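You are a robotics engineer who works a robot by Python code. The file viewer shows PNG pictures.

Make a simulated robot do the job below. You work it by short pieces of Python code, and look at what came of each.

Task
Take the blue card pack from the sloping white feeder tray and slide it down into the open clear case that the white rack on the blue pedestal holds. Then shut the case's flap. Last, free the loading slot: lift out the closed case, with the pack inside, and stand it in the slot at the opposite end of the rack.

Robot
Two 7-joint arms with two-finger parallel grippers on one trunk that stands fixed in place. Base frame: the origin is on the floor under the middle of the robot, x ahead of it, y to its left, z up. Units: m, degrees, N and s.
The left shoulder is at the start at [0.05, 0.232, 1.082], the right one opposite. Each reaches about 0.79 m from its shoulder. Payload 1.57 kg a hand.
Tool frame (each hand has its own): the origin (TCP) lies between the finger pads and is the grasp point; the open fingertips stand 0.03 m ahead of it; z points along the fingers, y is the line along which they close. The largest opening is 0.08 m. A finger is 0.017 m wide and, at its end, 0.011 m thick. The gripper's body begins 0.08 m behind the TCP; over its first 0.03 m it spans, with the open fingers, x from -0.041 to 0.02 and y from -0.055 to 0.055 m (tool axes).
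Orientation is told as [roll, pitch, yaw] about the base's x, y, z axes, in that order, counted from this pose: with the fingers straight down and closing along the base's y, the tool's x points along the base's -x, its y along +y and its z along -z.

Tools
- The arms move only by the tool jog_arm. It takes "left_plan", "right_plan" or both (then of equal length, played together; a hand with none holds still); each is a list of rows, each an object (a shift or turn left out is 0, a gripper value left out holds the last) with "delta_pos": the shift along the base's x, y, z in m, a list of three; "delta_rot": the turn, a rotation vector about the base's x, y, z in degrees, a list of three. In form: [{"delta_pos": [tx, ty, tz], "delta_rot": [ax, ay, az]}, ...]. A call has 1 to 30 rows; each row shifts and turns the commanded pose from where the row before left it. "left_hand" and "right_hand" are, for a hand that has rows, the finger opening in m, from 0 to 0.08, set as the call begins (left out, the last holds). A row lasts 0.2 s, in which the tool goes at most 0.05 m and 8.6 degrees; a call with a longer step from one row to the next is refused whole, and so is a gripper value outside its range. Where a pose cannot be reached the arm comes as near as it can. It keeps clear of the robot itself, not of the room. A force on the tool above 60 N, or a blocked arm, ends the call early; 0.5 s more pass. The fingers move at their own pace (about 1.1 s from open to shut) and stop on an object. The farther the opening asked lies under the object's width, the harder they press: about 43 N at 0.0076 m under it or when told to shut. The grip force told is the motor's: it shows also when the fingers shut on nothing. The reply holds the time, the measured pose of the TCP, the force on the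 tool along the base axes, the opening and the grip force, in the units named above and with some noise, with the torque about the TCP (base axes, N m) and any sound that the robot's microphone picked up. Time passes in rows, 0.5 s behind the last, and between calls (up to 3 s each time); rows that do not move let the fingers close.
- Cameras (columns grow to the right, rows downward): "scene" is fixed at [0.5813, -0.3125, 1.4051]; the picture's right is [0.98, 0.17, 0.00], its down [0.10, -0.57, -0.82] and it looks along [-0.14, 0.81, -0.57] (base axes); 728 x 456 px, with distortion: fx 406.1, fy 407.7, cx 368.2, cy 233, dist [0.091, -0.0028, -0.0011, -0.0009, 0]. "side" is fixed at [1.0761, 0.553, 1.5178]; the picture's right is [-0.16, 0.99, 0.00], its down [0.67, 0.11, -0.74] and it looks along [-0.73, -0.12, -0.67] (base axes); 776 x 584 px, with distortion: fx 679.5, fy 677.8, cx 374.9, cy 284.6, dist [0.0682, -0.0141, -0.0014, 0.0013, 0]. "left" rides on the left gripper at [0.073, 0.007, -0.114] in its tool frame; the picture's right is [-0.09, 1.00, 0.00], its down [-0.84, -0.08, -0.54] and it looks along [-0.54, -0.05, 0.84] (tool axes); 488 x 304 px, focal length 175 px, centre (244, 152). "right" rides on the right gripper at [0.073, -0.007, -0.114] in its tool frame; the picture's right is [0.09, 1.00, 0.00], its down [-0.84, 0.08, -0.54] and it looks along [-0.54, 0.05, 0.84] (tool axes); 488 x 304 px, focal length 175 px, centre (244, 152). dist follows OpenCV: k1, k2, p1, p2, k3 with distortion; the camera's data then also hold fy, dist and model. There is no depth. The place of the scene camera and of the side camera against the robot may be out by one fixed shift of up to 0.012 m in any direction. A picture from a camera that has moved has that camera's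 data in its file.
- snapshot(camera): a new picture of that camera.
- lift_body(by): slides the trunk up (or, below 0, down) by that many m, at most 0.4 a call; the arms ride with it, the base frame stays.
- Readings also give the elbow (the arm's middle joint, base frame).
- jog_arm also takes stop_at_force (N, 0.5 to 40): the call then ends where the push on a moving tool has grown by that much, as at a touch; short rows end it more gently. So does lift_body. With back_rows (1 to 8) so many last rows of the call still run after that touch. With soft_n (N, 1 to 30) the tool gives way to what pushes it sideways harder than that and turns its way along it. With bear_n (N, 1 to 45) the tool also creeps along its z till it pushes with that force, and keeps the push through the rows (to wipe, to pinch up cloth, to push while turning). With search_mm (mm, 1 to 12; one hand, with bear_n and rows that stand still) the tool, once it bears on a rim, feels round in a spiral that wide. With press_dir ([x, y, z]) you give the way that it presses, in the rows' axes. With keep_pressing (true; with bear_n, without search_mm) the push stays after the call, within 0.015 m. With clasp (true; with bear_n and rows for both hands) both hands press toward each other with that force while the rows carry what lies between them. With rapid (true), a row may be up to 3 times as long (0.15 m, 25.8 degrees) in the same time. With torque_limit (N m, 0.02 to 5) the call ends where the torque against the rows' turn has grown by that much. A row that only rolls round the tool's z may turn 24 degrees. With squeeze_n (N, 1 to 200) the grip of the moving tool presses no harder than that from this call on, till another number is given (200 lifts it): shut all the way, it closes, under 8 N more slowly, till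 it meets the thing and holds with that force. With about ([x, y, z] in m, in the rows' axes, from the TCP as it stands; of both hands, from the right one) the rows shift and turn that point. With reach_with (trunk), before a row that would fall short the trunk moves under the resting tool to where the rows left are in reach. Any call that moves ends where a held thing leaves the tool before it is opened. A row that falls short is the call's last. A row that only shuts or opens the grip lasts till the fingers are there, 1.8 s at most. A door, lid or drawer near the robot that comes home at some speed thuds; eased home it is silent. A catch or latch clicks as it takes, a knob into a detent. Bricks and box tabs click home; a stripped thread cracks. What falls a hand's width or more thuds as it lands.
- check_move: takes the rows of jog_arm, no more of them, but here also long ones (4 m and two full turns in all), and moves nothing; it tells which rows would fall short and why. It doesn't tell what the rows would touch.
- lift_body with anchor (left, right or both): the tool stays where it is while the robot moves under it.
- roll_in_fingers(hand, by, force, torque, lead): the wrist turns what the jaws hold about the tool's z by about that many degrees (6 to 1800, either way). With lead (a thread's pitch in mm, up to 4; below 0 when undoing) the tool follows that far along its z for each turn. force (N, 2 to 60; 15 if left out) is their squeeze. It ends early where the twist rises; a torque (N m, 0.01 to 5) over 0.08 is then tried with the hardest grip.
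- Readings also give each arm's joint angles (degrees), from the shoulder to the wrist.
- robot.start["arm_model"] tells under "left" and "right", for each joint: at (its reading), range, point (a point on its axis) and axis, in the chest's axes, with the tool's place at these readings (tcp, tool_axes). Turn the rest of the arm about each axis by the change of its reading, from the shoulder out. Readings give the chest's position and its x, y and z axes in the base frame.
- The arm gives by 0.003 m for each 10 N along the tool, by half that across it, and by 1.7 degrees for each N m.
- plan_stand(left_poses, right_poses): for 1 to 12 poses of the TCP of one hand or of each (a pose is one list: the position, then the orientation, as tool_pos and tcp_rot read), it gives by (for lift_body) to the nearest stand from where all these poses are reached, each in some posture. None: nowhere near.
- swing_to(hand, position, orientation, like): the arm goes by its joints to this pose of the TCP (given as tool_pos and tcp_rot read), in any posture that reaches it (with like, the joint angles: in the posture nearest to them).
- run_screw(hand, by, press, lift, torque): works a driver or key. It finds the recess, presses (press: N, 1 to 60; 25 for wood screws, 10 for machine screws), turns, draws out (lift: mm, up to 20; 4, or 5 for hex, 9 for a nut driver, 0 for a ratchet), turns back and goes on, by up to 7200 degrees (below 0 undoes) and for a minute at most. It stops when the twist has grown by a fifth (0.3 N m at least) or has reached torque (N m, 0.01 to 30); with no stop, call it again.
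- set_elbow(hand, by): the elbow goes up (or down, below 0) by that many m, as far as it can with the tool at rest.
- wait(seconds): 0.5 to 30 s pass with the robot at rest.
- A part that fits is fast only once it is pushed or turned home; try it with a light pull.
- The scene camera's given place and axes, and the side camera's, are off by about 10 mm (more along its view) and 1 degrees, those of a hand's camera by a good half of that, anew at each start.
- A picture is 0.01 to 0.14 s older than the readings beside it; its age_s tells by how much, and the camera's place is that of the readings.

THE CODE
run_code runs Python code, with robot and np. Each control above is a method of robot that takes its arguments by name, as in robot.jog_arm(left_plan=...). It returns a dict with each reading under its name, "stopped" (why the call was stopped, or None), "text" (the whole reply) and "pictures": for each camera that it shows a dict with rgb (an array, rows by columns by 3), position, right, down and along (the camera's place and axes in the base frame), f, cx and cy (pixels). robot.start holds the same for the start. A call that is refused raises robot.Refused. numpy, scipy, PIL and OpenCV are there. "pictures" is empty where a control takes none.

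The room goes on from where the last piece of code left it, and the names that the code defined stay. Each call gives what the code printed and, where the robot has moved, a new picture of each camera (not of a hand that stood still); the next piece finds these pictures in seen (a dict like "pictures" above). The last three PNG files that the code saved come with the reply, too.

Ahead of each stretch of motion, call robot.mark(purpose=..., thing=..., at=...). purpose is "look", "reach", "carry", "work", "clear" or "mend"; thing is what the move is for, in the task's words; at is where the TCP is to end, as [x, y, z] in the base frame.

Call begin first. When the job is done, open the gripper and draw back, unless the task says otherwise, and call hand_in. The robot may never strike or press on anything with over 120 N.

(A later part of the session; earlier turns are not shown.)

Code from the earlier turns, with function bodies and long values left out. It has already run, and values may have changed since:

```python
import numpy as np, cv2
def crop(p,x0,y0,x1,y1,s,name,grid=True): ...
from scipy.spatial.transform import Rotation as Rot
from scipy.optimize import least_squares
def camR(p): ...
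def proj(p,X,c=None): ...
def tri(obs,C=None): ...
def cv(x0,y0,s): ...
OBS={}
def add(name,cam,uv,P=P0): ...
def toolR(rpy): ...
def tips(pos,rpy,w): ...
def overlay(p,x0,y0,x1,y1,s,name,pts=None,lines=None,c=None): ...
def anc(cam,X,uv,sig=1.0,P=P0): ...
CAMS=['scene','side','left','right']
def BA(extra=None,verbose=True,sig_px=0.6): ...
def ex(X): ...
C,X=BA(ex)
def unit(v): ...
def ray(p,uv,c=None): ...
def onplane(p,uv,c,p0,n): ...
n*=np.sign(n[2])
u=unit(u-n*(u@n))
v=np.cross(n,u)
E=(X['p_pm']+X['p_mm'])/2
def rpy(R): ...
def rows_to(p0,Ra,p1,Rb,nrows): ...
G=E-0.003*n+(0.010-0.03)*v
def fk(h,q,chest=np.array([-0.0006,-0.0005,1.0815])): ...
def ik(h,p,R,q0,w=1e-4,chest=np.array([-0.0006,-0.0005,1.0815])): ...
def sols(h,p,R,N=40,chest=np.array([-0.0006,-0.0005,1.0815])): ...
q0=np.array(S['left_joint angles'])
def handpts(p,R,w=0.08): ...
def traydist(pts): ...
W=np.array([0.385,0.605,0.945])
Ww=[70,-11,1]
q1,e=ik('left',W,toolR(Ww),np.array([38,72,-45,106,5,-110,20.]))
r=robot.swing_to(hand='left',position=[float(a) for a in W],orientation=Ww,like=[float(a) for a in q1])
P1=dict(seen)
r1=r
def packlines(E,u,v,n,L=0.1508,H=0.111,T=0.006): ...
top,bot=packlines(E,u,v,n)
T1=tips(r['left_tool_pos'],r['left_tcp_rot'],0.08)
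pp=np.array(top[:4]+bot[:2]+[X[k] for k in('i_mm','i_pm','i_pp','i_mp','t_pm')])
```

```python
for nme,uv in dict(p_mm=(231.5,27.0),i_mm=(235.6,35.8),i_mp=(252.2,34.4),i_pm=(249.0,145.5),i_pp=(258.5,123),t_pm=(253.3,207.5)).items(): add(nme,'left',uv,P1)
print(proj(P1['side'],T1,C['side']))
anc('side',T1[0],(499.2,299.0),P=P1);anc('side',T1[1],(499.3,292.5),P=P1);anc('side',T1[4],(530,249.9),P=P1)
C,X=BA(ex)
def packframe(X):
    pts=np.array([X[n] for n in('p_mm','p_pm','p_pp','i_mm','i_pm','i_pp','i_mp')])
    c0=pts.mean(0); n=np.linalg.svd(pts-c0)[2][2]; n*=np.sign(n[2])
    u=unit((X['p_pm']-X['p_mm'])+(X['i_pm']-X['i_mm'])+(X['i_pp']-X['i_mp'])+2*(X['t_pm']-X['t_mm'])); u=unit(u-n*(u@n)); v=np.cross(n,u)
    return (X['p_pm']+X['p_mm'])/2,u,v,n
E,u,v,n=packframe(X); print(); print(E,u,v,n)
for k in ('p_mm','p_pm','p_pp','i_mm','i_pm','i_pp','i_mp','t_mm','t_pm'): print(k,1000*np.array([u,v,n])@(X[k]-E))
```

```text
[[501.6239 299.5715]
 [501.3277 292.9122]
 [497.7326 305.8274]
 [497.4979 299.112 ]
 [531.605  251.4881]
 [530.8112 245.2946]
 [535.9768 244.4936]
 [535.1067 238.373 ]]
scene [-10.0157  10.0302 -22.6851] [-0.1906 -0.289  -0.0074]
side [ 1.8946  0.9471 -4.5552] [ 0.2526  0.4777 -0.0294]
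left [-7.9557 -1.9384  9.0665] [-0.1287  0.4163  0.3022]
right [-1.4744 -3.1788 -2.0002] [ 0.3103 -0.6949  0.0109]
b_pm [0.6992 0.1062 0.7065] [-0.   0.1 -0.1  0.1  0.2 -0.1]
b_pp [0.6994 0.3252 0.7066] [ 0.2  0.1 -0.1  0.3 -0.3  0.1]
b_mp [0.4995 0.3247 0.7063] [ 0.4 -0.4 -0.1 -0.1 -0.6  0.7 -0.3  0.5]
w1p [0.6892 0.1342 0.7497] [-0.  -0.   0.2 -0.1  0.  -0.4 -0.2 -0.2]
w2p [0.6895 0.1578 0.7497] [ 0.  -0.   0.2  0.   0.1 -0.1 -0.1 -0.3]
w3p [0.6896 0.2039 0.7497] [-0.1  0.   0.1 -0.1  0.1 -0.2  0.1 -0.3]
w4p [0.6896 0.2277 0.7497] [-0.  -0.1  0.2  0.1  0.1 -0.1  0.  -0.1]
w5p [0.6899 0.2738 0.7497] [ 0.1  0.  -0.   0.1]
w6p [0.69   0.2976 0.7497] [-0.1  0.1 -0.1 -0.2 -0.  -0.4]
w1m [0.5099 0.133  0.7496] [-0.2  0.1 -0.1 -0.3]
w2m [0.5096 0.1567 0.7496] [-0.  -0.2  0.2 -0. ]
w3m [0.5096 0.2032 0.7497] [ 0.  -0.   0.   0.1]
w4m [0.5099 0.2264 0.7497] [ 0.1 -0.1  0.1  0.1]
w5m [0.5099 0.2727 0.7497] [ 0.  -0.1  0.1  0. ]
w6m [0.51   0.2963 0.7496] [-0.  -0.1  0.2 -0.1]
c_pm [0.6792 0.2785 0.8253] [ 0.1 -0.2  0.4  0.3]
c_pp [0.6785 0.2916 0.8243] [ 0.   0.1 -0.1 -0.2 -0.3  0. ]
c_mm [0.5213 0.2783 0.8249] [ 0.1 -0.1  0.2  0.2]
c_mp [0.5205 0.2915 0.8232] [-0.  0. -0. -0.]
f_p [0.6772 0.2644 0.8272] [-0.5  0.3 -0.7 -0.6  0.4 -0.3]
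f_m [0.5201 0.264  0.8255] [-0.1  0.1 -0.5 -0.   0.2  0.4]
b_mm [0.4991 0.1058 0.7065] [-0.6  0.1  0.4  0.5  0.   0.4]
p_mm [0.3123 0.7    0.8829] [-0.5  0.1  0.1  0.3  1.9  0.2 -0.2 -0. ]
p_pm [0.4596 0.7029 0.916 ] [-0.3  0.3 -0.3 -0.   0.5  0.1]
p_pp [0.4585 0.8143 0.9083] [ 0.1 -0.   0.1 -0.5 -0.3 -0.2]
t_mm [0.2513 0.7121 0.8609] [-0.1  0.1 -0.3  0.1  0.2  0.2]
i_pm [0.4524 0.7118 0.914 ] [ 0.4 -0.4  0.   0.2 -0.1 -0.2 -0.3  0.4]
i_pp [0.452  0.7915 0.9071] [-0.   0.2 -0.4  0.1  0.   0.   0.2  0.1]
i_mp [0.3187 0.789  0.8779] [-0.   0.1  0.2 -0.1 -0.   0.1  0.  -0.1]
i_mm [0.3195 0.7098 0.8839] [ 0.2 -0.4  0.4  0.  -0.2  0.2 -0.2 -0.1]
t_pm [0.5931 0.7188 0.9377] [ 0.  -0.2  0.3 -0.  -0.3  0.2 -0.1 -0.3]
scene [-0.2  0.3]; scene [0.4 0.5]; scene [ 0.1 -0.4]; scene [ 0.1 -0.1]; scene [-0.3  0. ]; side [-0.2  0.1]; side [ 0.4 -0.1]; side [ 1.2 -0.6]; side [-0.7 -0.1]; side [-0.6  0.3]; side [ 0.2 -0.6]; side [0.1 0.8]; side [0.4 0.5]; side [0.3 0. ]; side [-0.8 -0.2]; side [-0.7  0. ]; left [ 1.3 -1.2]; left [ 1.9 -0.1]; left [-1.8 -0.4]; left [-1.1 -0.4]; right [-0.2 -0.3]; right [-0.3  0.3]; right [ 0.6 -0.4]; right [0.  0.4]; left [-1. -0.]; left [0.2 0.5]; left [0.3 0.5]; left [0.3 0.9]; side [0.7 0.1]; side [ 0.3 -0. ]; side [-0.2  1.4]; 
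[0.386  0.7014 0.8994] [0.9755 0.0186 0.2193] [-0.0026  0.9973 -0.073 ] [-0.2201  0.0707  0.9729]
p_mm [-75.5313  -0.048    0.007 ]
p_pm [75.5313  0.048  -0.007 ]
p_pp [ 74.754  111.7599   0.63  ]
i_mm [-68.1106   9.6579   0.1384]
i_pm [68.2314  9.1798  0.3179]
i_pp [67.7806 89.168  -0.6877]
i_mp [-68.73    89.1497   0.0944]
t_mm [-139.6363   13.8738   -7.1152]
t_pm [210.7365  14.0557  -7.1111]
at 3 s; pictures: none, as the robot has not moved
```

```python
from scipy.spatial.transform import Slerp
from scipy.interpolate import CubicSpline, PchipInterpolator
def pose(r,h='left'): return np.array(r[h+'_tool_pos']),toolR(r[h+'_tcp_rot'])
def path(wps,counts,ease=True):
    """wps: list of (p,R); counts: rows per segment. Smooth (pchip) path -> rows"""
    t=np.r_[0,np.cumsum(counts)].astype(float); N=int(t[-1])
    Pp=np.array([w[0] for w in wps]); Ra=wps[0][1]
    rv=np.array([Rot.from_matrix(w[1]@Ra.T).as_rotvec() for w in wps])
    Y=np.c_[Pp,rv]
    if ease:
        tt=np.r_[-1,t,N+1]; YY=np.r_[Y[:1],Y,Y[-1:]]
    else: tt,YY=t,Y
    Z=PchipInterpolator(tt,YY)(np.arange(N+1))
    rows=[];ps=[]
    for i in range(N):
        dR=Rot.from_rotvec(Z[i+1,3:])*Rot.from_rotvec(Z[i,3:]).inv()
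        rows.append(dict(delta_pos=[float(a) for a in Z[i+1,:3]-Z[i,:3]],delta_rot=[float(a) for a in dR.as_rotvec(degrees=True)]))
        ps.append((Z[i+1,:3],Rot.from_rotvec(Z[i+1,3:]).as_matrix()@Ra))
    mp=max(np.linalg.norm(x['delta_pos']) for x in rows); mr=max(np.linalg.norm(x['delta_rot']) for x in rows)
    print('rows',N,'max step',round(mp,4),round(mr,2))
    return rows,ps
def brief(r,h='left'):
    print('stopped',r['stopped']); print('\n'.join(l for l in r['text'].split('\n') if not l.startswith('right' if h=='left' else 'left') and not l.startswith('chest axes') and not l.startswith('trunk')))
Rg=np.array([-u,n,v]).T
G=E-0.0035*n+(0.0110-0.03)*v
rows,ps=path([pose(r1),(G-0.035*v,Rg),(G,Rg)],[6,4])
for p,R in ps: print(1000*np.array([u,v,n])@(p+0.03*R[:,2]-E))
print(robot.check_move(left_plan=rows)['text'])
```

```text
rows 10 max step 0.014 3.86
[  7.1852 -68.2578  26.4405]
[  5.7948 -61.8902  20.6032]
[  3.9682 -53.0028  12.9907]
[  2.1133 -42.9284   5.3095]
[  0.6486 -32.8828  -0.7508]
[  0.  -24.   -3.5]
[ -0.0553 -14.0735  -3.7972]
[-0.0491 -2.5376 -3.7642]
[-0.0184  7.0172 -3.5991]
[ 0.  11.  -3.5]
every row is in reach
at 3 s; pictures: scene, side
```

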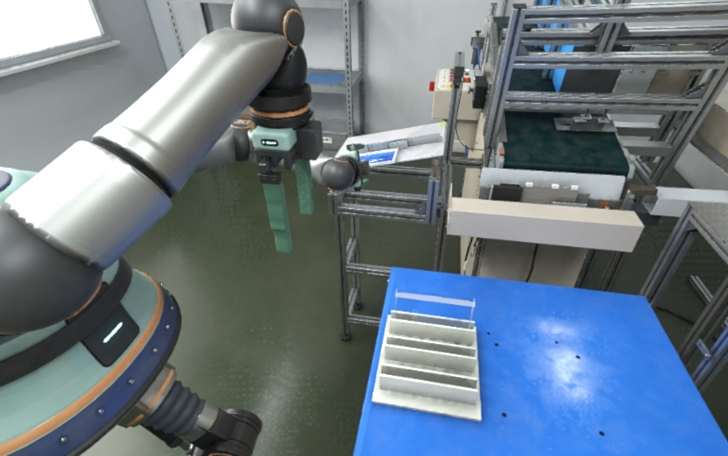

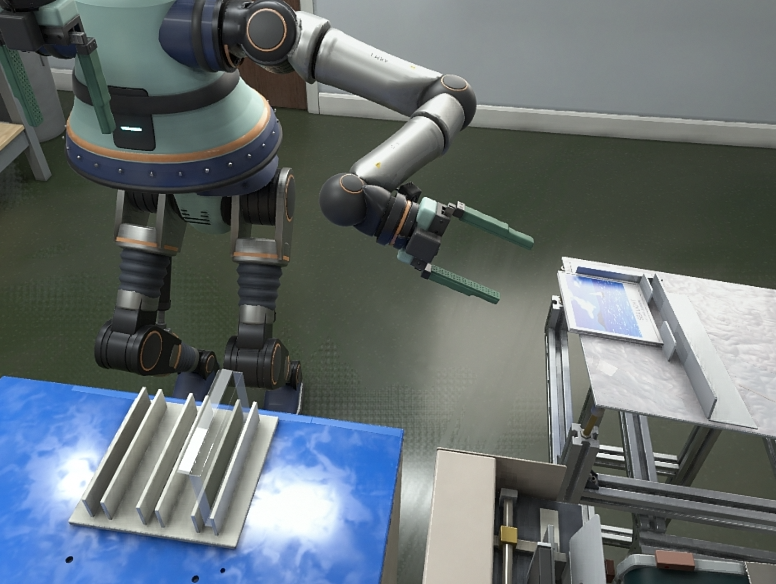

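```python
robot.mark(purpose='reach',thing='blue card pack',at=[float(a) for a in G])
r=robot.jog_arm(left_plan=rows,left_hand=0.028); brief(r); r2=r; P2=r['pictures']
T2=tips(r['left_tool_pos'],r['left_tcp_rot'],r['left_width'])
top,bot=packlines(E,u,v,n)
pp=np.array(top[:4]+bot[:2]+[X['t_pm'],X['t_mm']])
overlay(P2['side'],520,245,620,345,10,'a.png',np.r_[pp,T2],c=C['side'])
overlay(P2['left'],180,0,320,220,5,'b.png',np.r_[pp,T2],c=C['left'])
p,R=pose(r); print(1000*np.array([u,v,n])@(p+0.03*R[:,2]-E), Rot.from_matrix(R@Rg.T).as_rotvec(degrees=True))
```

```text
stopped None
time_s: 5.8
left_tool_pos: [0.3859, 0.682, 0.8958]
left_tcp_rot: [85.9, -12.6, 0.9]
left_contact_force: [-0.3, 0.2, -0.9]
left_moment: [0.01, -0.01, -0.03]
left_width: 0.0282
left_grip_force: 0.0
left_joint angles: [30.6, 71.6, -48.1, 87.2, -8.4, -99.7, 30.0]
left_elbow: [0.1183, 0.5106, 0.9948]
left joints allow a turn about the tool's z of: [210.0, -190.0]
chest position: [-0.0001, -0.0002, 1.0835]
Traceback (most recent call last):
  File "code16", line 7, in <module>
    overlay(P2['side'],520,245,620,345,10,'a.png',np.r_[pp,T2],c=C['side'])
            ~~^^^^^^^^
KeyError: 'side'
at 6 s; pictures: scene, left, side
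```

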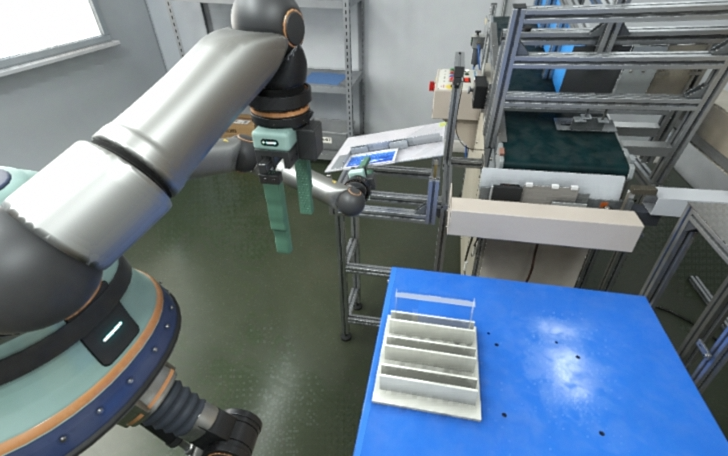

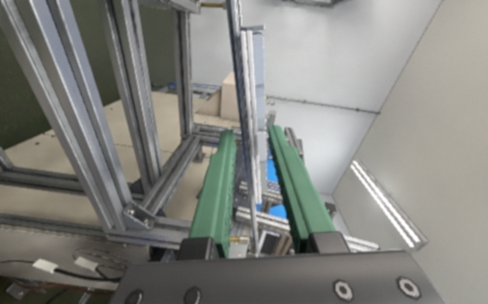

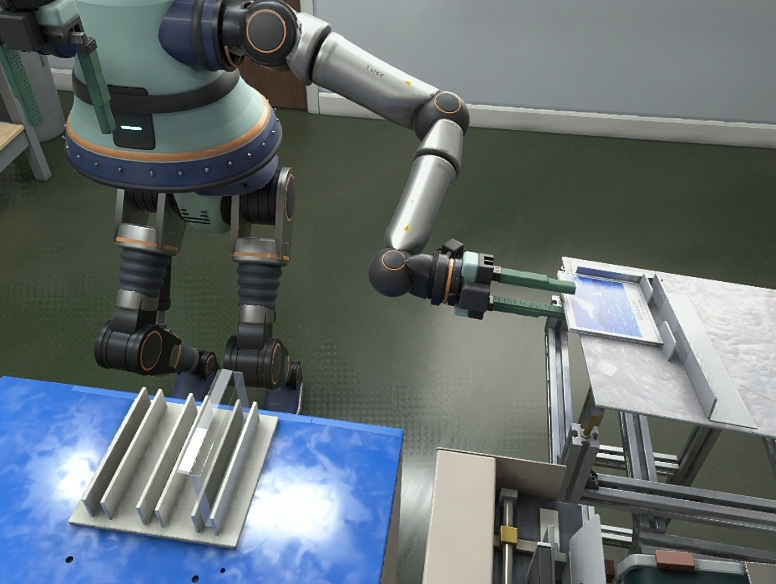

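```python
P2=dict(seen)
overlay(P2['side'],520,245,620,345,10,'a.png',np.r_[pp,T2],c=C['side'])
overlay(P2['left'],190,10,310,220,5,'b.png',np.r_[pp,T2],c=C['left'])
p,R=pose(r); print(1000*np.array([u,v,n])@(p+0.03*R[:,2]-E), Rot.from_matrix(R@Rg.T).as_rotvec(degrees=True))
print(proj(P2['left'],np.r_[pp,T2],C['left']))
```

```text
[-1.128  10.9147 -4.8113] [ 0.1879  0.0726 -0.149 ]
[[ 248.2118   30.178 ]
 [ 259.6231  203.3178]
 [ 253.4397  147.733 ]
 [ 244.8588   33.6085]
 [ 238.0215   31.3491]
 [ 253.9456  203.7308]
 [ 258.0995  255.3014]
 [ 220.2419 -138.4731]
 [ 234.1818  144.3756]
 [ 231.7349  127.1721]
 [ 222.0752  145.4037]
 [ 218.886   128.3195]
 [ 265.5595  141.7111]
 [ 265.0588  124.1962]
 [ 277.9336  140.6604]
 [ 278.2096  123.0219]]
at 6 s; pictures: a.png, b.png
```

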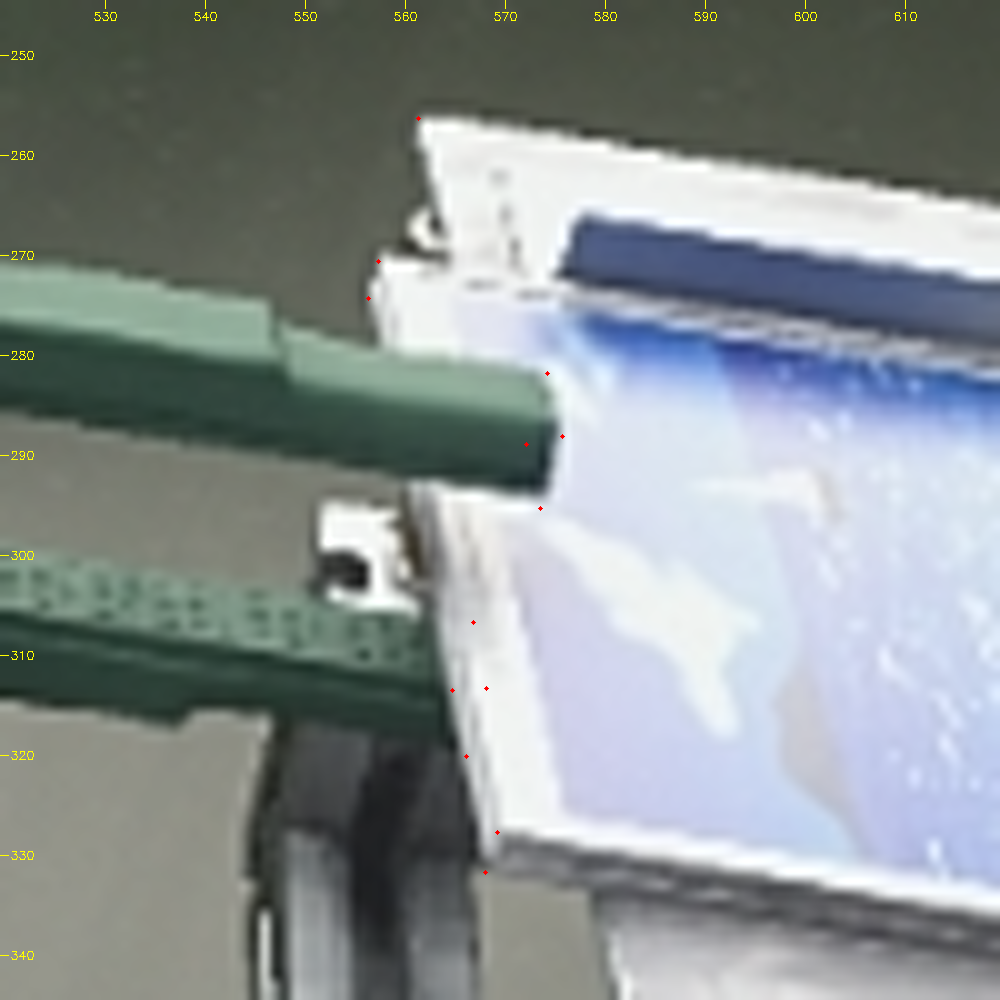

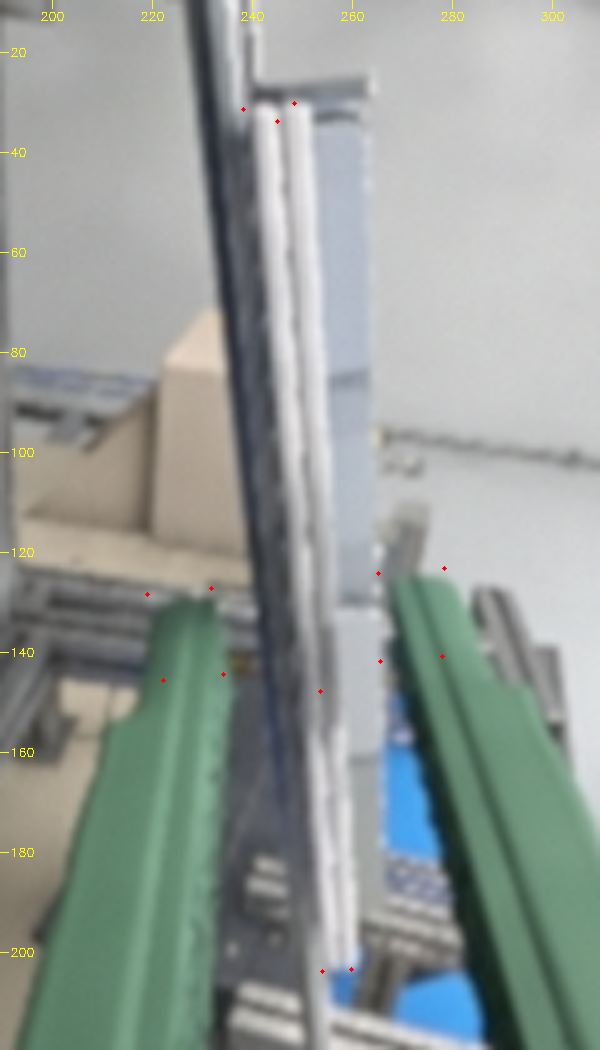

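```python
d=0.0018*n+0.0006*u
r=robot.jog_arm(left_plan=[dict(delta_pos=[float(a) for a in d]),{},{},{},{}],left_hand=0.0,squeeze_n=40); brief(r); r3=r
```

```text
stopped None
time_s: 6.9
left_tool_pos: [0.3874, 0.682, 0.8989]
left_tcp_rot: [85.8, -12.6, 0.8]
left_contact_force: [1.0, 0.0, -0.1]
left_mean force: [0.03, 0.24, 0.18]
left_moment: [0.0, -0.02, 0.0]
left_width: 0.0059
left_grip_force: 42.7
left_joint angles: [30.8, 71.6, -48.0, 87.2, -8.4, -99.7, 29.6]
left_elbow: [0.1177, 0.5075, 1.0018]
left joints allow a turn about the tool's z of: [210.0, -190.0]
chest position: [-0.0001, -0.0001, 1.0835]
at 7 s; pictures: scene, left, side
```

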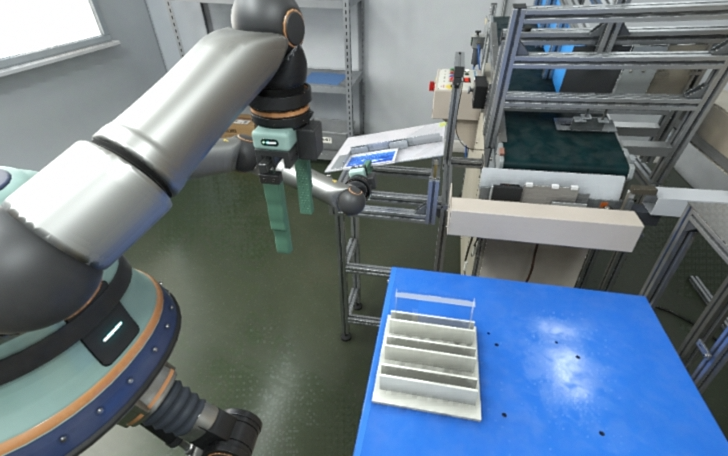

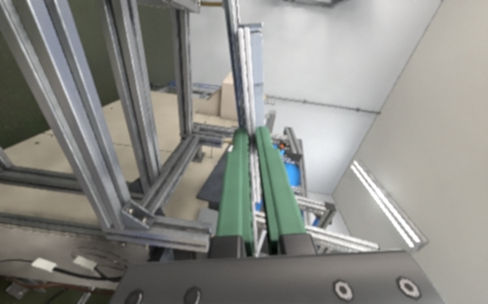

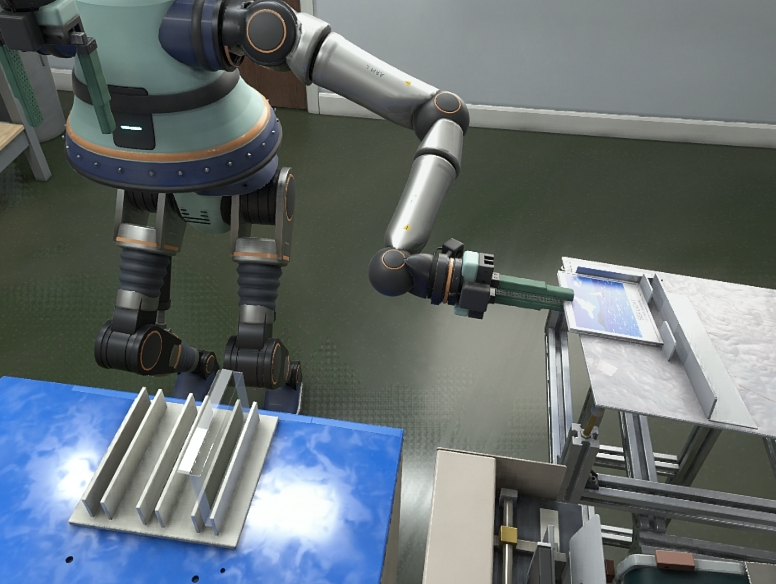

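```python
P3=dict(seen)
p3,R3=pose(r3)
# pack in tool frame
Etool=R3.T@(E-0.00325*n-p3); print('pack top-edge centre in tool',Etool)
Rc=toolR([0,0,0.3])
HOV=np.array([0.5995,0.285,0.972])
wps=[(p3,R3),(p3+0.022*n-0.015*v+0.004*u,R3),(np.array([0.425,0.585,0.965]),toolR([62,-9,0.7])),(np.array([0.53,0.40,0.995]),toolR([20,-3,0.4])),(HOV,Rc)]
rows,ps=path(wps,[3,5,7,6])
def packpts(p,R): return p+np.array([[x,0,z] for x in(-.076,0,.076) for z in(0.019,0.075,0.131)])@R.T
q=np.array(r3['left_joint angles'])
for p,R in ps:
    q,e=ik('left',p,R,q); pk=packpts(p,R)
    print(p,np.round(q),round(e,4),'zmin',round(pk[:,2].min(),3),'n_min',round(((pk-E)@n).min(),3),'ymax',round(pk[:,1].max(),3))
print(robot.check_move(left_plan=rows)['text'])
```

```text
pack top-edge centre in tool [ 0.001  -0.0011  0.0193]
rows 21 max step 0.0338 6.68
[0.3872 0.68   0.9032] [  31.   72.  -48.   88.   -8. -100.   29.] 0.0 zmin 0.877 n_min 0.002 ymax 0.812
[0.3867 0.6751 0.9126] [  32.   73.  -47.   90.   -8. -101.   28.] 0.0 zmin 0.887 n_min 0.011 ymax 0.807
[0.3865 0.6687 0.9223] [  32.   73.  -47.   92.   -8. -103.   27.] 0.0 zmin 0.896 n_min 0.02 ymax 0.8
[0.3889 0.6589 0.931 ] [  33.   74.  -46.   95.   -6. -105.   25.] 0.0 zmin 0.902 n_min 0.023 ymax 0.79
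[0.3953 0.6441 0.9404] [  34.   73.  -43.   98.   -3. -106.   21.] 0.0 zmin 0.903 n_min 0.019 ymax 0.774
[0.4042 0.6258 0.9497] [  37.   72.  -41.  100.    2. -108.   16.] 0.0 zmin 0.9 n_min 0.011 ymax 0.753
[0.4146 0.6056 0.9581] [  41.   70.  -39.  101.    7. -111.   12.] 0.0 zmin 0.896 n_min -0.0 ymax 0.728
[0.425 0.585 0.965] [  47.   68.  -40.  101.   12. -114.    9.] 0.0 zmin 0.892 n_min -0.011 ymax 0.702
[0.4366 0.5626 0.9709] [  68.   70.  -61.  100.   26. -114.   15.] 0.0 zmin 0.888 n_min -0.022 ymax 0.673
[0.4507 0.5367 0.9769] [  81.   67.  -74.   97.   37. -114.   18.] 0.0 zmin 0.884 n_min -0.034 ymax 0.638
[0.4665 0.5086 0.9825] [  89.   63.  -78.   93.   46. -114.   19.] 0.0 zmin 0.88 n_min -0.047 ymax 0.6
[0.4833 0.4796 0.9875] [  92.   59.  -79.   89.   53. -114.   20.] 0.0 zmin 0.876 n_min -0.059 ymax 0.559
[0.5    0.451  0.9914] [  94.   54.  -78.   83.   59. -114.   20.] 0.0 zmin 0.873 n_min -0.071 ymax 0.518
[0.5158 0.424  0.9941] [  94.   50.  -76.   77.   63. -114.   20.] 0.0 zmin 0.87 n_min -0.081 ymax 0.48
[0.53  0.4   0.995] [  94.   46.  -74.   72.   66. -114.   19.] 0.0 zmin 0.868 n_min -0.091 ymax 0.445
[0.5442 0.3761 0.9933] [  94.   41.  -73.   66.   68. -113.   19.] 0.0 zmin 0.864 n_min -0.101 ymax 0.412
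[0.5596 0.3505 0.989 ] [  94.   37.  -72.   59.   70. -111.   18.] 0.0 zmin 0.858 n_min -0.114 ymax 0.376
[0.5745 0.3259 0.9835] [  94.   32.  -71.   52.   72. -110.   17.] 0.0 zmin 0.852 n_min -0.128 ymax 0.342
[0.5873 0.305  0.978 ] [  94.   28.  -70.   45.   73. -108.   16.] 0.0 zmin 0.847 n_min -0.139 ymax 0.313
[0.5962 0.2904 0.9737] [  94.   24.  -69.   40.   74. -107.   14.] 0.0 zmin 0.843 n_min -0.147 ymax 0.293
[0.5995 0.285  0.972 ] [  94.   23.  -70.   37.   74. -106.   13.] 0.0 zmin 0.841 n_min -0.15 ymax 0.285
every row is in reach
at 7 s; pictures: scene, side
```

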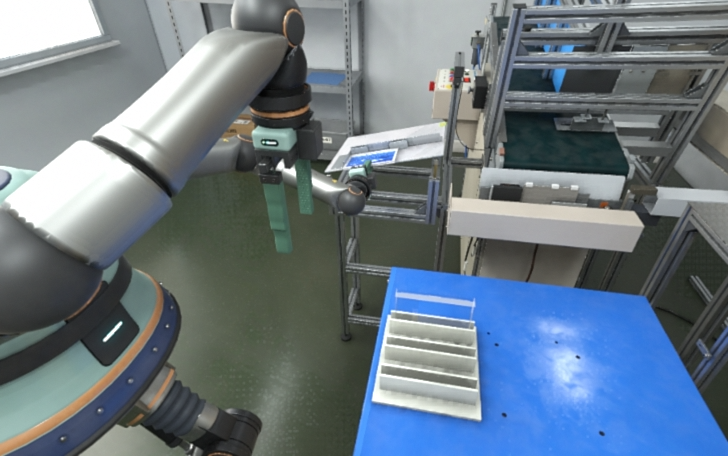

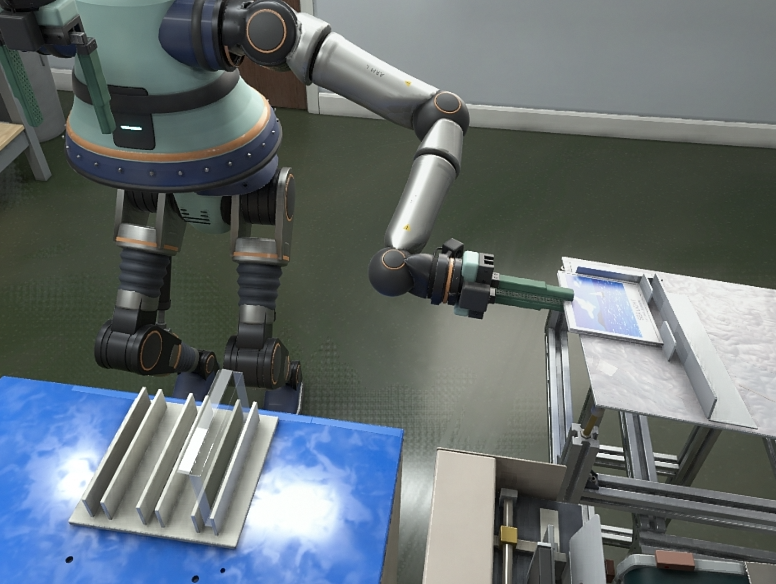

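```python
wps=[(p3,R3),(p3+0.026*n-0.014*v+0.004*u,R3),(np.array([0.425,0.595,0.992]),toolR([60,-9,0.7])),(np.array([0.53,0.41,1.005]),toolR([19,-3,0.4])),(HOV,Rc)]
rows,ps=path(wps,[3,5,7,6])
ok=True
for p,R in ps:
    pk=packpts(p,R); m=pk[:,1]>0.69
    if m.any(): print(round(((pk[m]-E)@n).min(),3),end=' ')
cm=robot.check_move(left_plan=rows)['text']; print(cm)
if 'every row is in reach' in cm:
    robot.mark(purpose='carry',thing='blue card pack',at=[0.5995,0.285,0.86])
    r=robot.jog_arm(left_plan=rows); brief(r); r4=r
```

```text
rows 21 max step 0.0336 6.9
0.002 0.013 0.024 0.031 0.033 0.03 0.023 0.012 every row is in reach
stopped None
time_s: 11.6
left_tool_pos: [0.5964, 0.2842, 0.9742]
left_tcp_rot: [0.1, 0.0, 0.4]
left_contact_force: [-0.5, -0.4, 0.2]
left_moment: [0.01, 0.0, 0.01]
left_width: 0.0059
left_grip_force: 43.3
left_joint angles: [96.2, 24.2, -76.7, 39.2, 81.1, -104.3, 14.9]
left_elbow: [0.3246, 0.3353, 1.1189]
left joints allow a turn about the tool's z of: [180.0, -160.0]
chest position: [-0.0002, -0.0002, 1.0819]
at 12 s; pictures: scene, left, side
```

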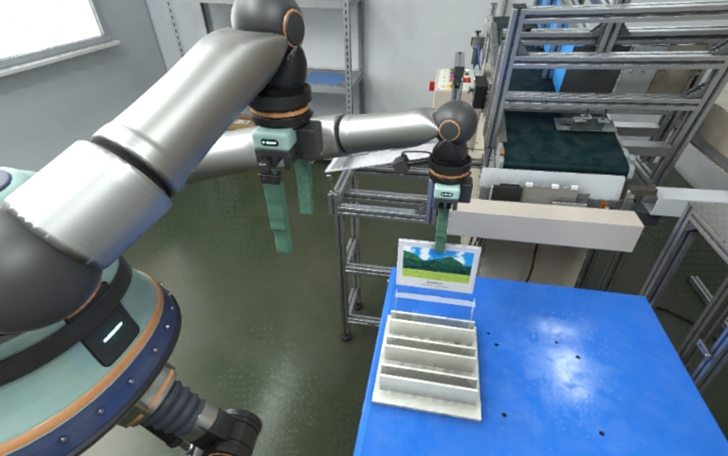

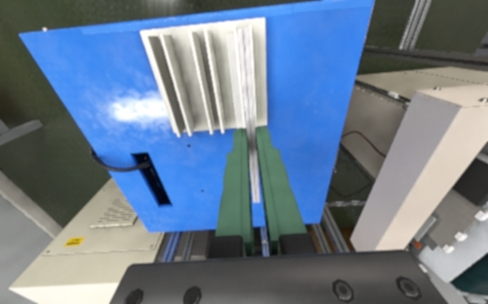

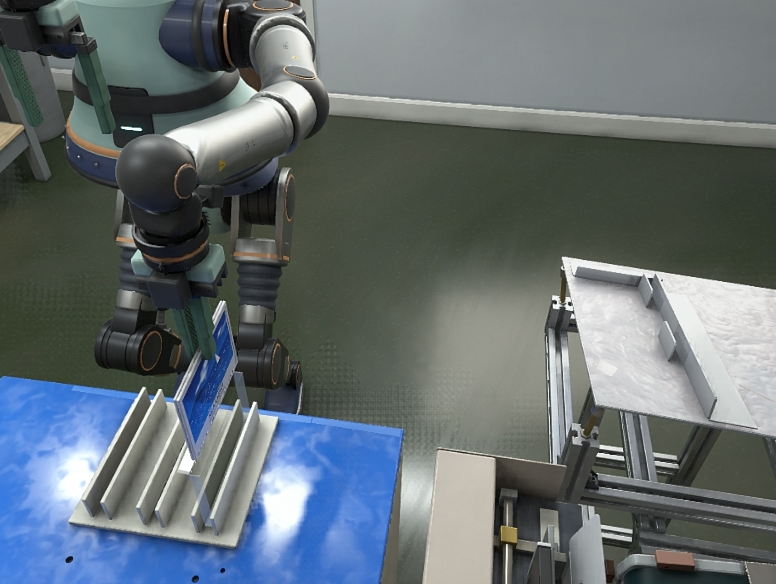

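```python
def avg(cam,N=6):
    ims=[];
    for _ in range(N):
        s=robot.snapshot(camera=cam); p=s['pictures'][cam]; ims.append(p['rgb'].astype(float))
    p=dict(p); p['rgb']=np.clip(np.mean(ims,0),0,255).round().astype(np.uint8); return p,s
P4={}
for c in ('scene','side','left','right'): P4[c],s=avg(c)
print(s['text'])
crop(P4['scene'],385,230,490,335,10,'a.png')
crop(P4['side'],165,290,265,490,6,'b.png')
crop(P4['left'],130,5,290,145,7,'c.png')
```

```text
taken
at 12 s; pictures: a.png, b.png, c.png
```

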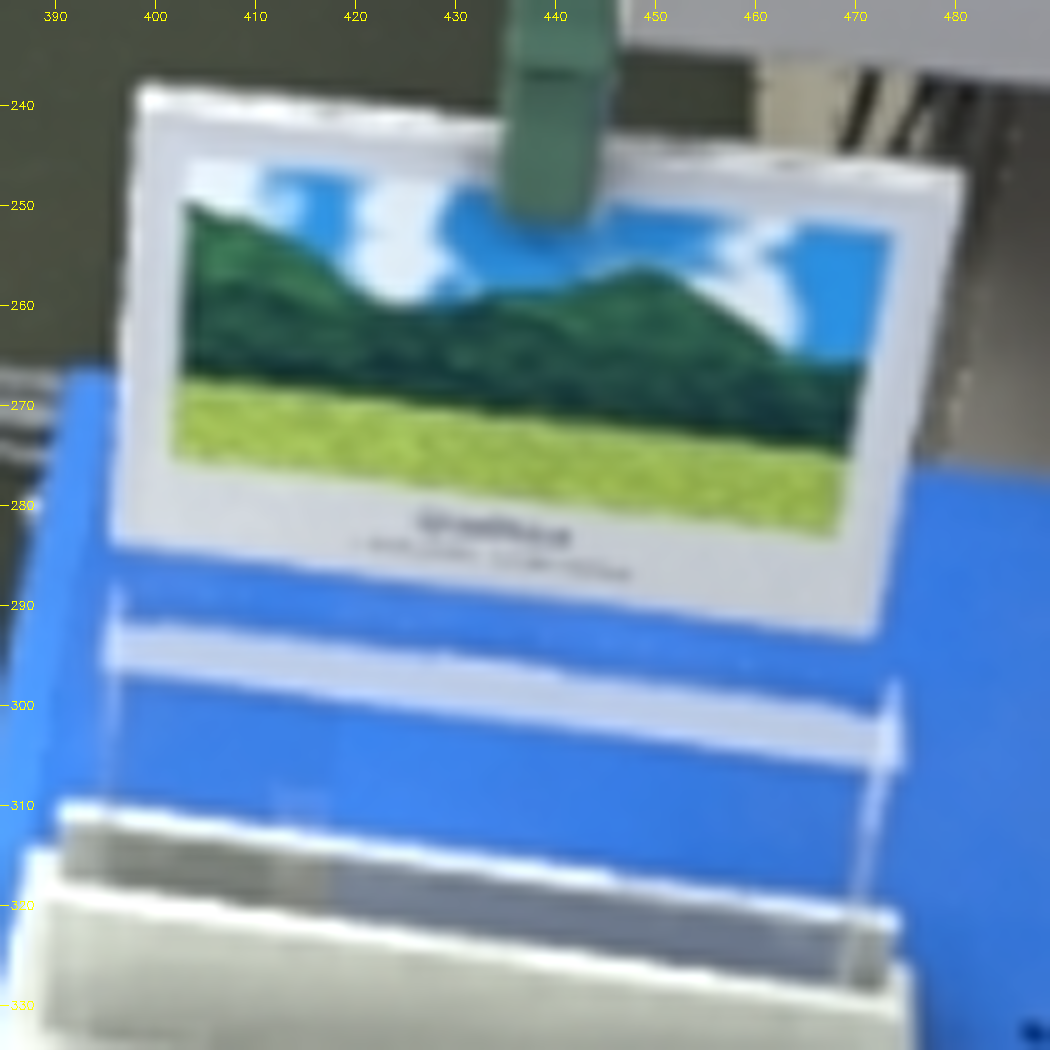

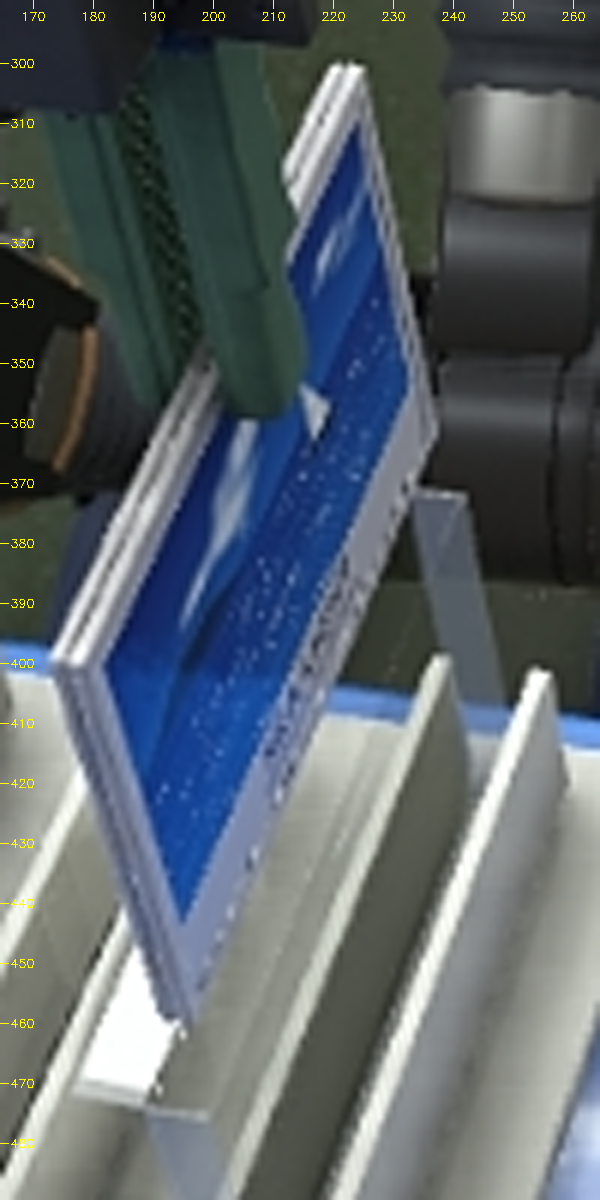

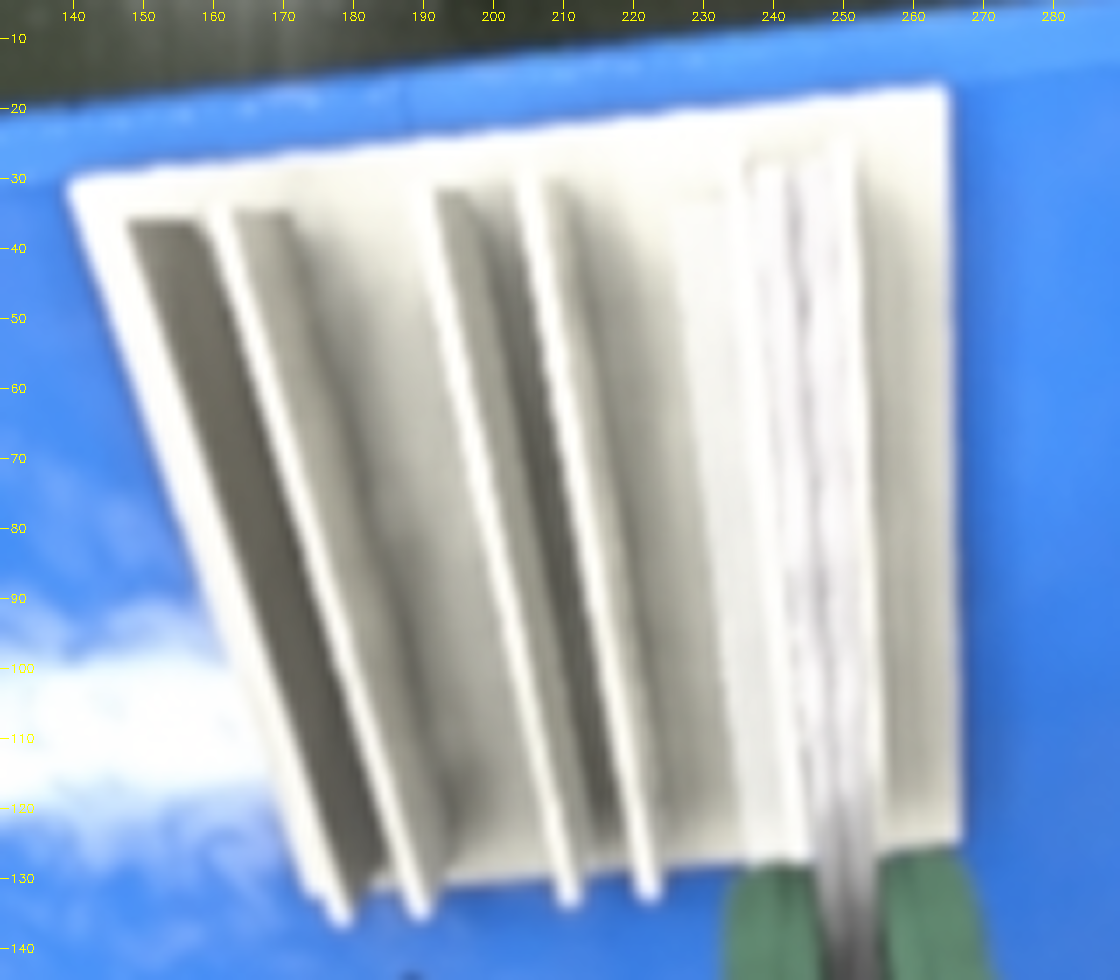

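```python
l4=cv(130,5,7)
for nme,a in dict(b_mm=(67,182),b_mp=(948,86),b_pp=(962,840),w1p=(343,926),w2p=(422,919),w3p=(570,908),w4p=(649,903)).items(): add(nme,'left',l4(*a),P4)
C,X=BA(ex,verbose=False)
for c in CAMS: print(c,C[c][:3]*1000,np.degrees(C[c][3:]))
for nme in ['b_mm','b_mp','b_pp','b_pm','w1p','w2p','w3p','w4p','w5p','w6p','w1m','w2m','w5m','w6m','c_mm','c_mp','c_pm','c_pp','f_m','f_p']: print(nme,X[nme],np.round(np.concatenate([proj(p,X[nme],C[cam])[0]-uv for cam,p,uv in OBS[nme]]),1))
s4=cv(385,230,10); d4=cv(165,290,6)
def boxfit(obs,x0,P,prior=None):
    # x: cx,cy,cz(top centre), rotvec deg, L,T,H ; corner (sx,sy,down)
    def corner(x,k): return x[:3]+Rot.from_rotvec(x[3:6],degrees=True).apply([k[0]*x[6]/2,k[1]*x[7]/2,-k[2]*x[8]])
    def f(x):
        r=[proj(P[c],corner(x,k),C[c])[0]-np.array(uv) for c,k,uv in obs]
        if prior is not None: r.append((x-x0)/prior*0.4)
        return np.concatenate(r)
    r=least_squares(f,x0,x_scale=[.001]*3+[1]*3+[.001]*3); return r.x,r.fun,corner
pobs=[('scene',(-1,-1,1),s4(110,544)),('scene',(1,-1,1),s4(875,640)),('scene',(-1,-1,0),s4(136,108)),('scene',(-1,1,0),s4(139,84)),('scene',(1,-1,0),s4(963,196)),('scene',(1,1,0),s4(966,172)),
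('side',(1,-1,0),d4(52,660)),('side',(1,1,0),d4(88,667)),('side',(-1,-1,0),d4(334,63)),('side',(-1,1,0),d4(363,66)),('side',(-1,1,1),d4(438,433)),('side',(1,1,1),d4(191,1021)),('side',(1,-1,1),d4(162,1017))]
xp,res,corner=boxfit(pobs,np.array([0.596,0.284,0.955,0,0,0,0.151,0.0065,0.111]),P4); print('pack',xp,np.round(res,1))
print('pack bottom centre',corner(xp,(0,0,1)),corner(xp,(-1,0,1)),corner(xp,(1,0,1)))
z6=cv(165,360,6)
cobs=[('scene',(-1,1,0),s4(117,585)),('scene',(1,1,0),s4(895,678)),('side',(1,-1,0),d4(147,1107)),('side',(1,1,0),d4(210,1114)),('side',(-1,-1,0),d4(414,487)),('side',(-1,1,0),d4(466,493)),('side',(1,-1,1),z6(240,994))]
xc,res,corner=boxfit(cobs,np.array([0.6,0.285,0.825,0,0,0.3,0.158,0.013,0.117]),P4,prior=np.array([1,1,1,5,0.1,5,1,1,1])); print('case',xc,np.round(res,1))
print(corner(xc,(-1,0,0)),corner(xc,(1,0,0)),corner(xc,(0,0,1)))
```

```text
scene [-10.196    9.9395 -22.3026] [-0.1924 -0.2735 -0.0532]
side [ 2.4715  1.1238 -4.4478] [ 0.2628  0.4461 -0.0396]
left [-8.0866 -2.0459  9.0862] [-0.151   0.4303  0.284 ]
right [-1.6015 -3.2524 -2.0165] [ 0.2819 -0.6532  0.032 ]
b_mm [0.4996 0.1064 0.7064] [-0.4  0.1  0.6  0.6  0.1  0.5 -0.2 -0.1]
b_mp [0.4995 0.3254 0.7063] [ 0.7 -0.3 -0.1 -0.3 -0.4  0.7 -0.3  0.4 -0.4  0.1]
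b_pp [0.6993 0.3257 0.7065] [ 0.5  0.1 -0.2  0.3 -0.2  0.  -0.5  0.4]
b_pm [0.6993 0.1065 0.7066] [ 0.   0.2 -0.2  0.2  0.2 -0.1]
w1p [0.6894 0.1344 0.7499] [-0.  -0.   0.3 -0.1  0.1 -0.4 -0.2 -0.2  0.1 -0.1]
w2p [0.6896 0.1582 0.7499] [ 0.1 -0.   0.2 -0.   0.1 -0.1 -0.1 -0.3 -0.2  0.1]
w3p [0.6897 0.2041 0.7499] [-0.2 -0.   0.2 -0.   0.2 -0.2  0.  -0.3  0.2 -0.1]
w4p [0.6898 0.2279 0.7499] [-0.1 -0.   0.2  0.1  0.2 -0.  -0.  -0.1  0.1 -0.2]
w5p [0.69   0.2741 0.7499] [ 0.1  0.  -0.   0.1]
w6p [0.6902 0.2978 0.7499] [-0.1  0.1 -0.1 -0.1  0.  -0.4]
w1m [0.5101 0.1331 0.7498] [-0.2  0.1 -0.1 -0.3]
w2m [0.5098 0.1569 0.7498] [-0.  -0.2  0.2 -0. ]
w5m [0.5101 0.2728 0.7499] [ 0.  -0.1  0.1 -0. ]
w6m [0.5102 0.2965 0.7498] [-0.  -0.1  0.2 -0.1]
c_mm [0.5214 0.2785 0.825 ] [ 0.1 -0.1  0.2  0.2]
c_mp [0.5206 0.2916 0.8233] [-0.  0. -0. -0.]
c_pm [0.6793 0.2788 0.8254] [ 0.2 -0.2  0.4  0.3]
c_pp [0.6786 0.2919 0.8244] [ 0.   0.1 -0.1 -0.1 -0.2  0. ]
f_m [0.5202 0.2642 0.8256] [-0.1  0.1 -0.5  0.   0.3  0.4]
f_p [0.6773 0.2646 0.8273] [-0.5  0.3 -0.7 -0.6  0.5 -0.3]
pack [ 0.5964  0.2848  0.954  -0.1399  0.3427  0.264   0.1514  0.0064  0.1102] [ 0.2 -0.1 -0.2 -0.1  0.2 -0.1  0.2  0.3  0.1 -0.1 -0.4  0.3 -0.1 -0.  -0.1 -0.4  0.   0.   0.4  0.1 -0.4 -0.7  0.4  0.5 -0.2  0.4]
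pack bottom centre [0.5958 0.2846 0.8438] [0.5201 0.2842 0.8442] [0.6715 0.2849 0.8433]
case [ 0.5996  0.2852  0.8241 -0.3294 -0.0327 -0.3523  0.1583  0.0123  0.1167] [-0.  -0.4  0.   0.4  0.2 -0.2 -0.   0.2 -0.2 -0.1  0.   0.1  0.  -0.  -0.   0.  -0.  -0.  -0.1 -0.1  0.  -0.  -0. ]
[0.5205 0.2857 0.824 ] [0.6788 0.2847 0.8241] [0.5997 0.2845 0.7073]
at 12 s; pictures: none, as the robot has not moved
```

```python
robot.mark(purpose='carry',thing='blue card pack',at=[0.5995,0.285,0.86])
rows=[dict(delta_pos=[0.0015,0.0003,-0.004],delta_rot=[0,-0.15,-0.15]),dict(delta_pos=[0.0012,0.0002,-0.007],delta_rot=[0,-0.15,-0.15]),dict(delta_pos=[0.0003,0,-0.004])]
r=robot.jog_arm(left_plan=rows,stop_at_force=3); brief(r); r5=r
P5={}
for c in ('scene','side'): P5[c],s=avg(c,4)
crop(P5['scene'],385,230,490,335,10,'a.png')
crop(P5['side'],175,440,225,495,16,'b.png')
crop(P5['side'],210,345,260,400,16,'c.png')
```

```text
stopped None
time_s: 12.7
left_tool_pos: [0.6016, 0.2855, 0.9589]
left_tcp_rot: [0.1, -0.1, -0.1]
left_contact_force: [0.2, -0.4, -1.2]
left_moment: [-0.02, 0.0, 0.0]
left_width: 0.0059
left_grip_force: 42.9
left_joint angles: [94.7, 23.7, -76.7, 38.1, 80.5, -102.7, 13.7]
left_elbow: [0.3251, 0.333, 1.1115]
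left joints allow a turn about the tool's z of: [180.0, -160.0]
chest position: [-0.0001, -0.0002, 1.0819]
at 13 s; pictures: scene, left, side, a.png, b.png, c.png
```

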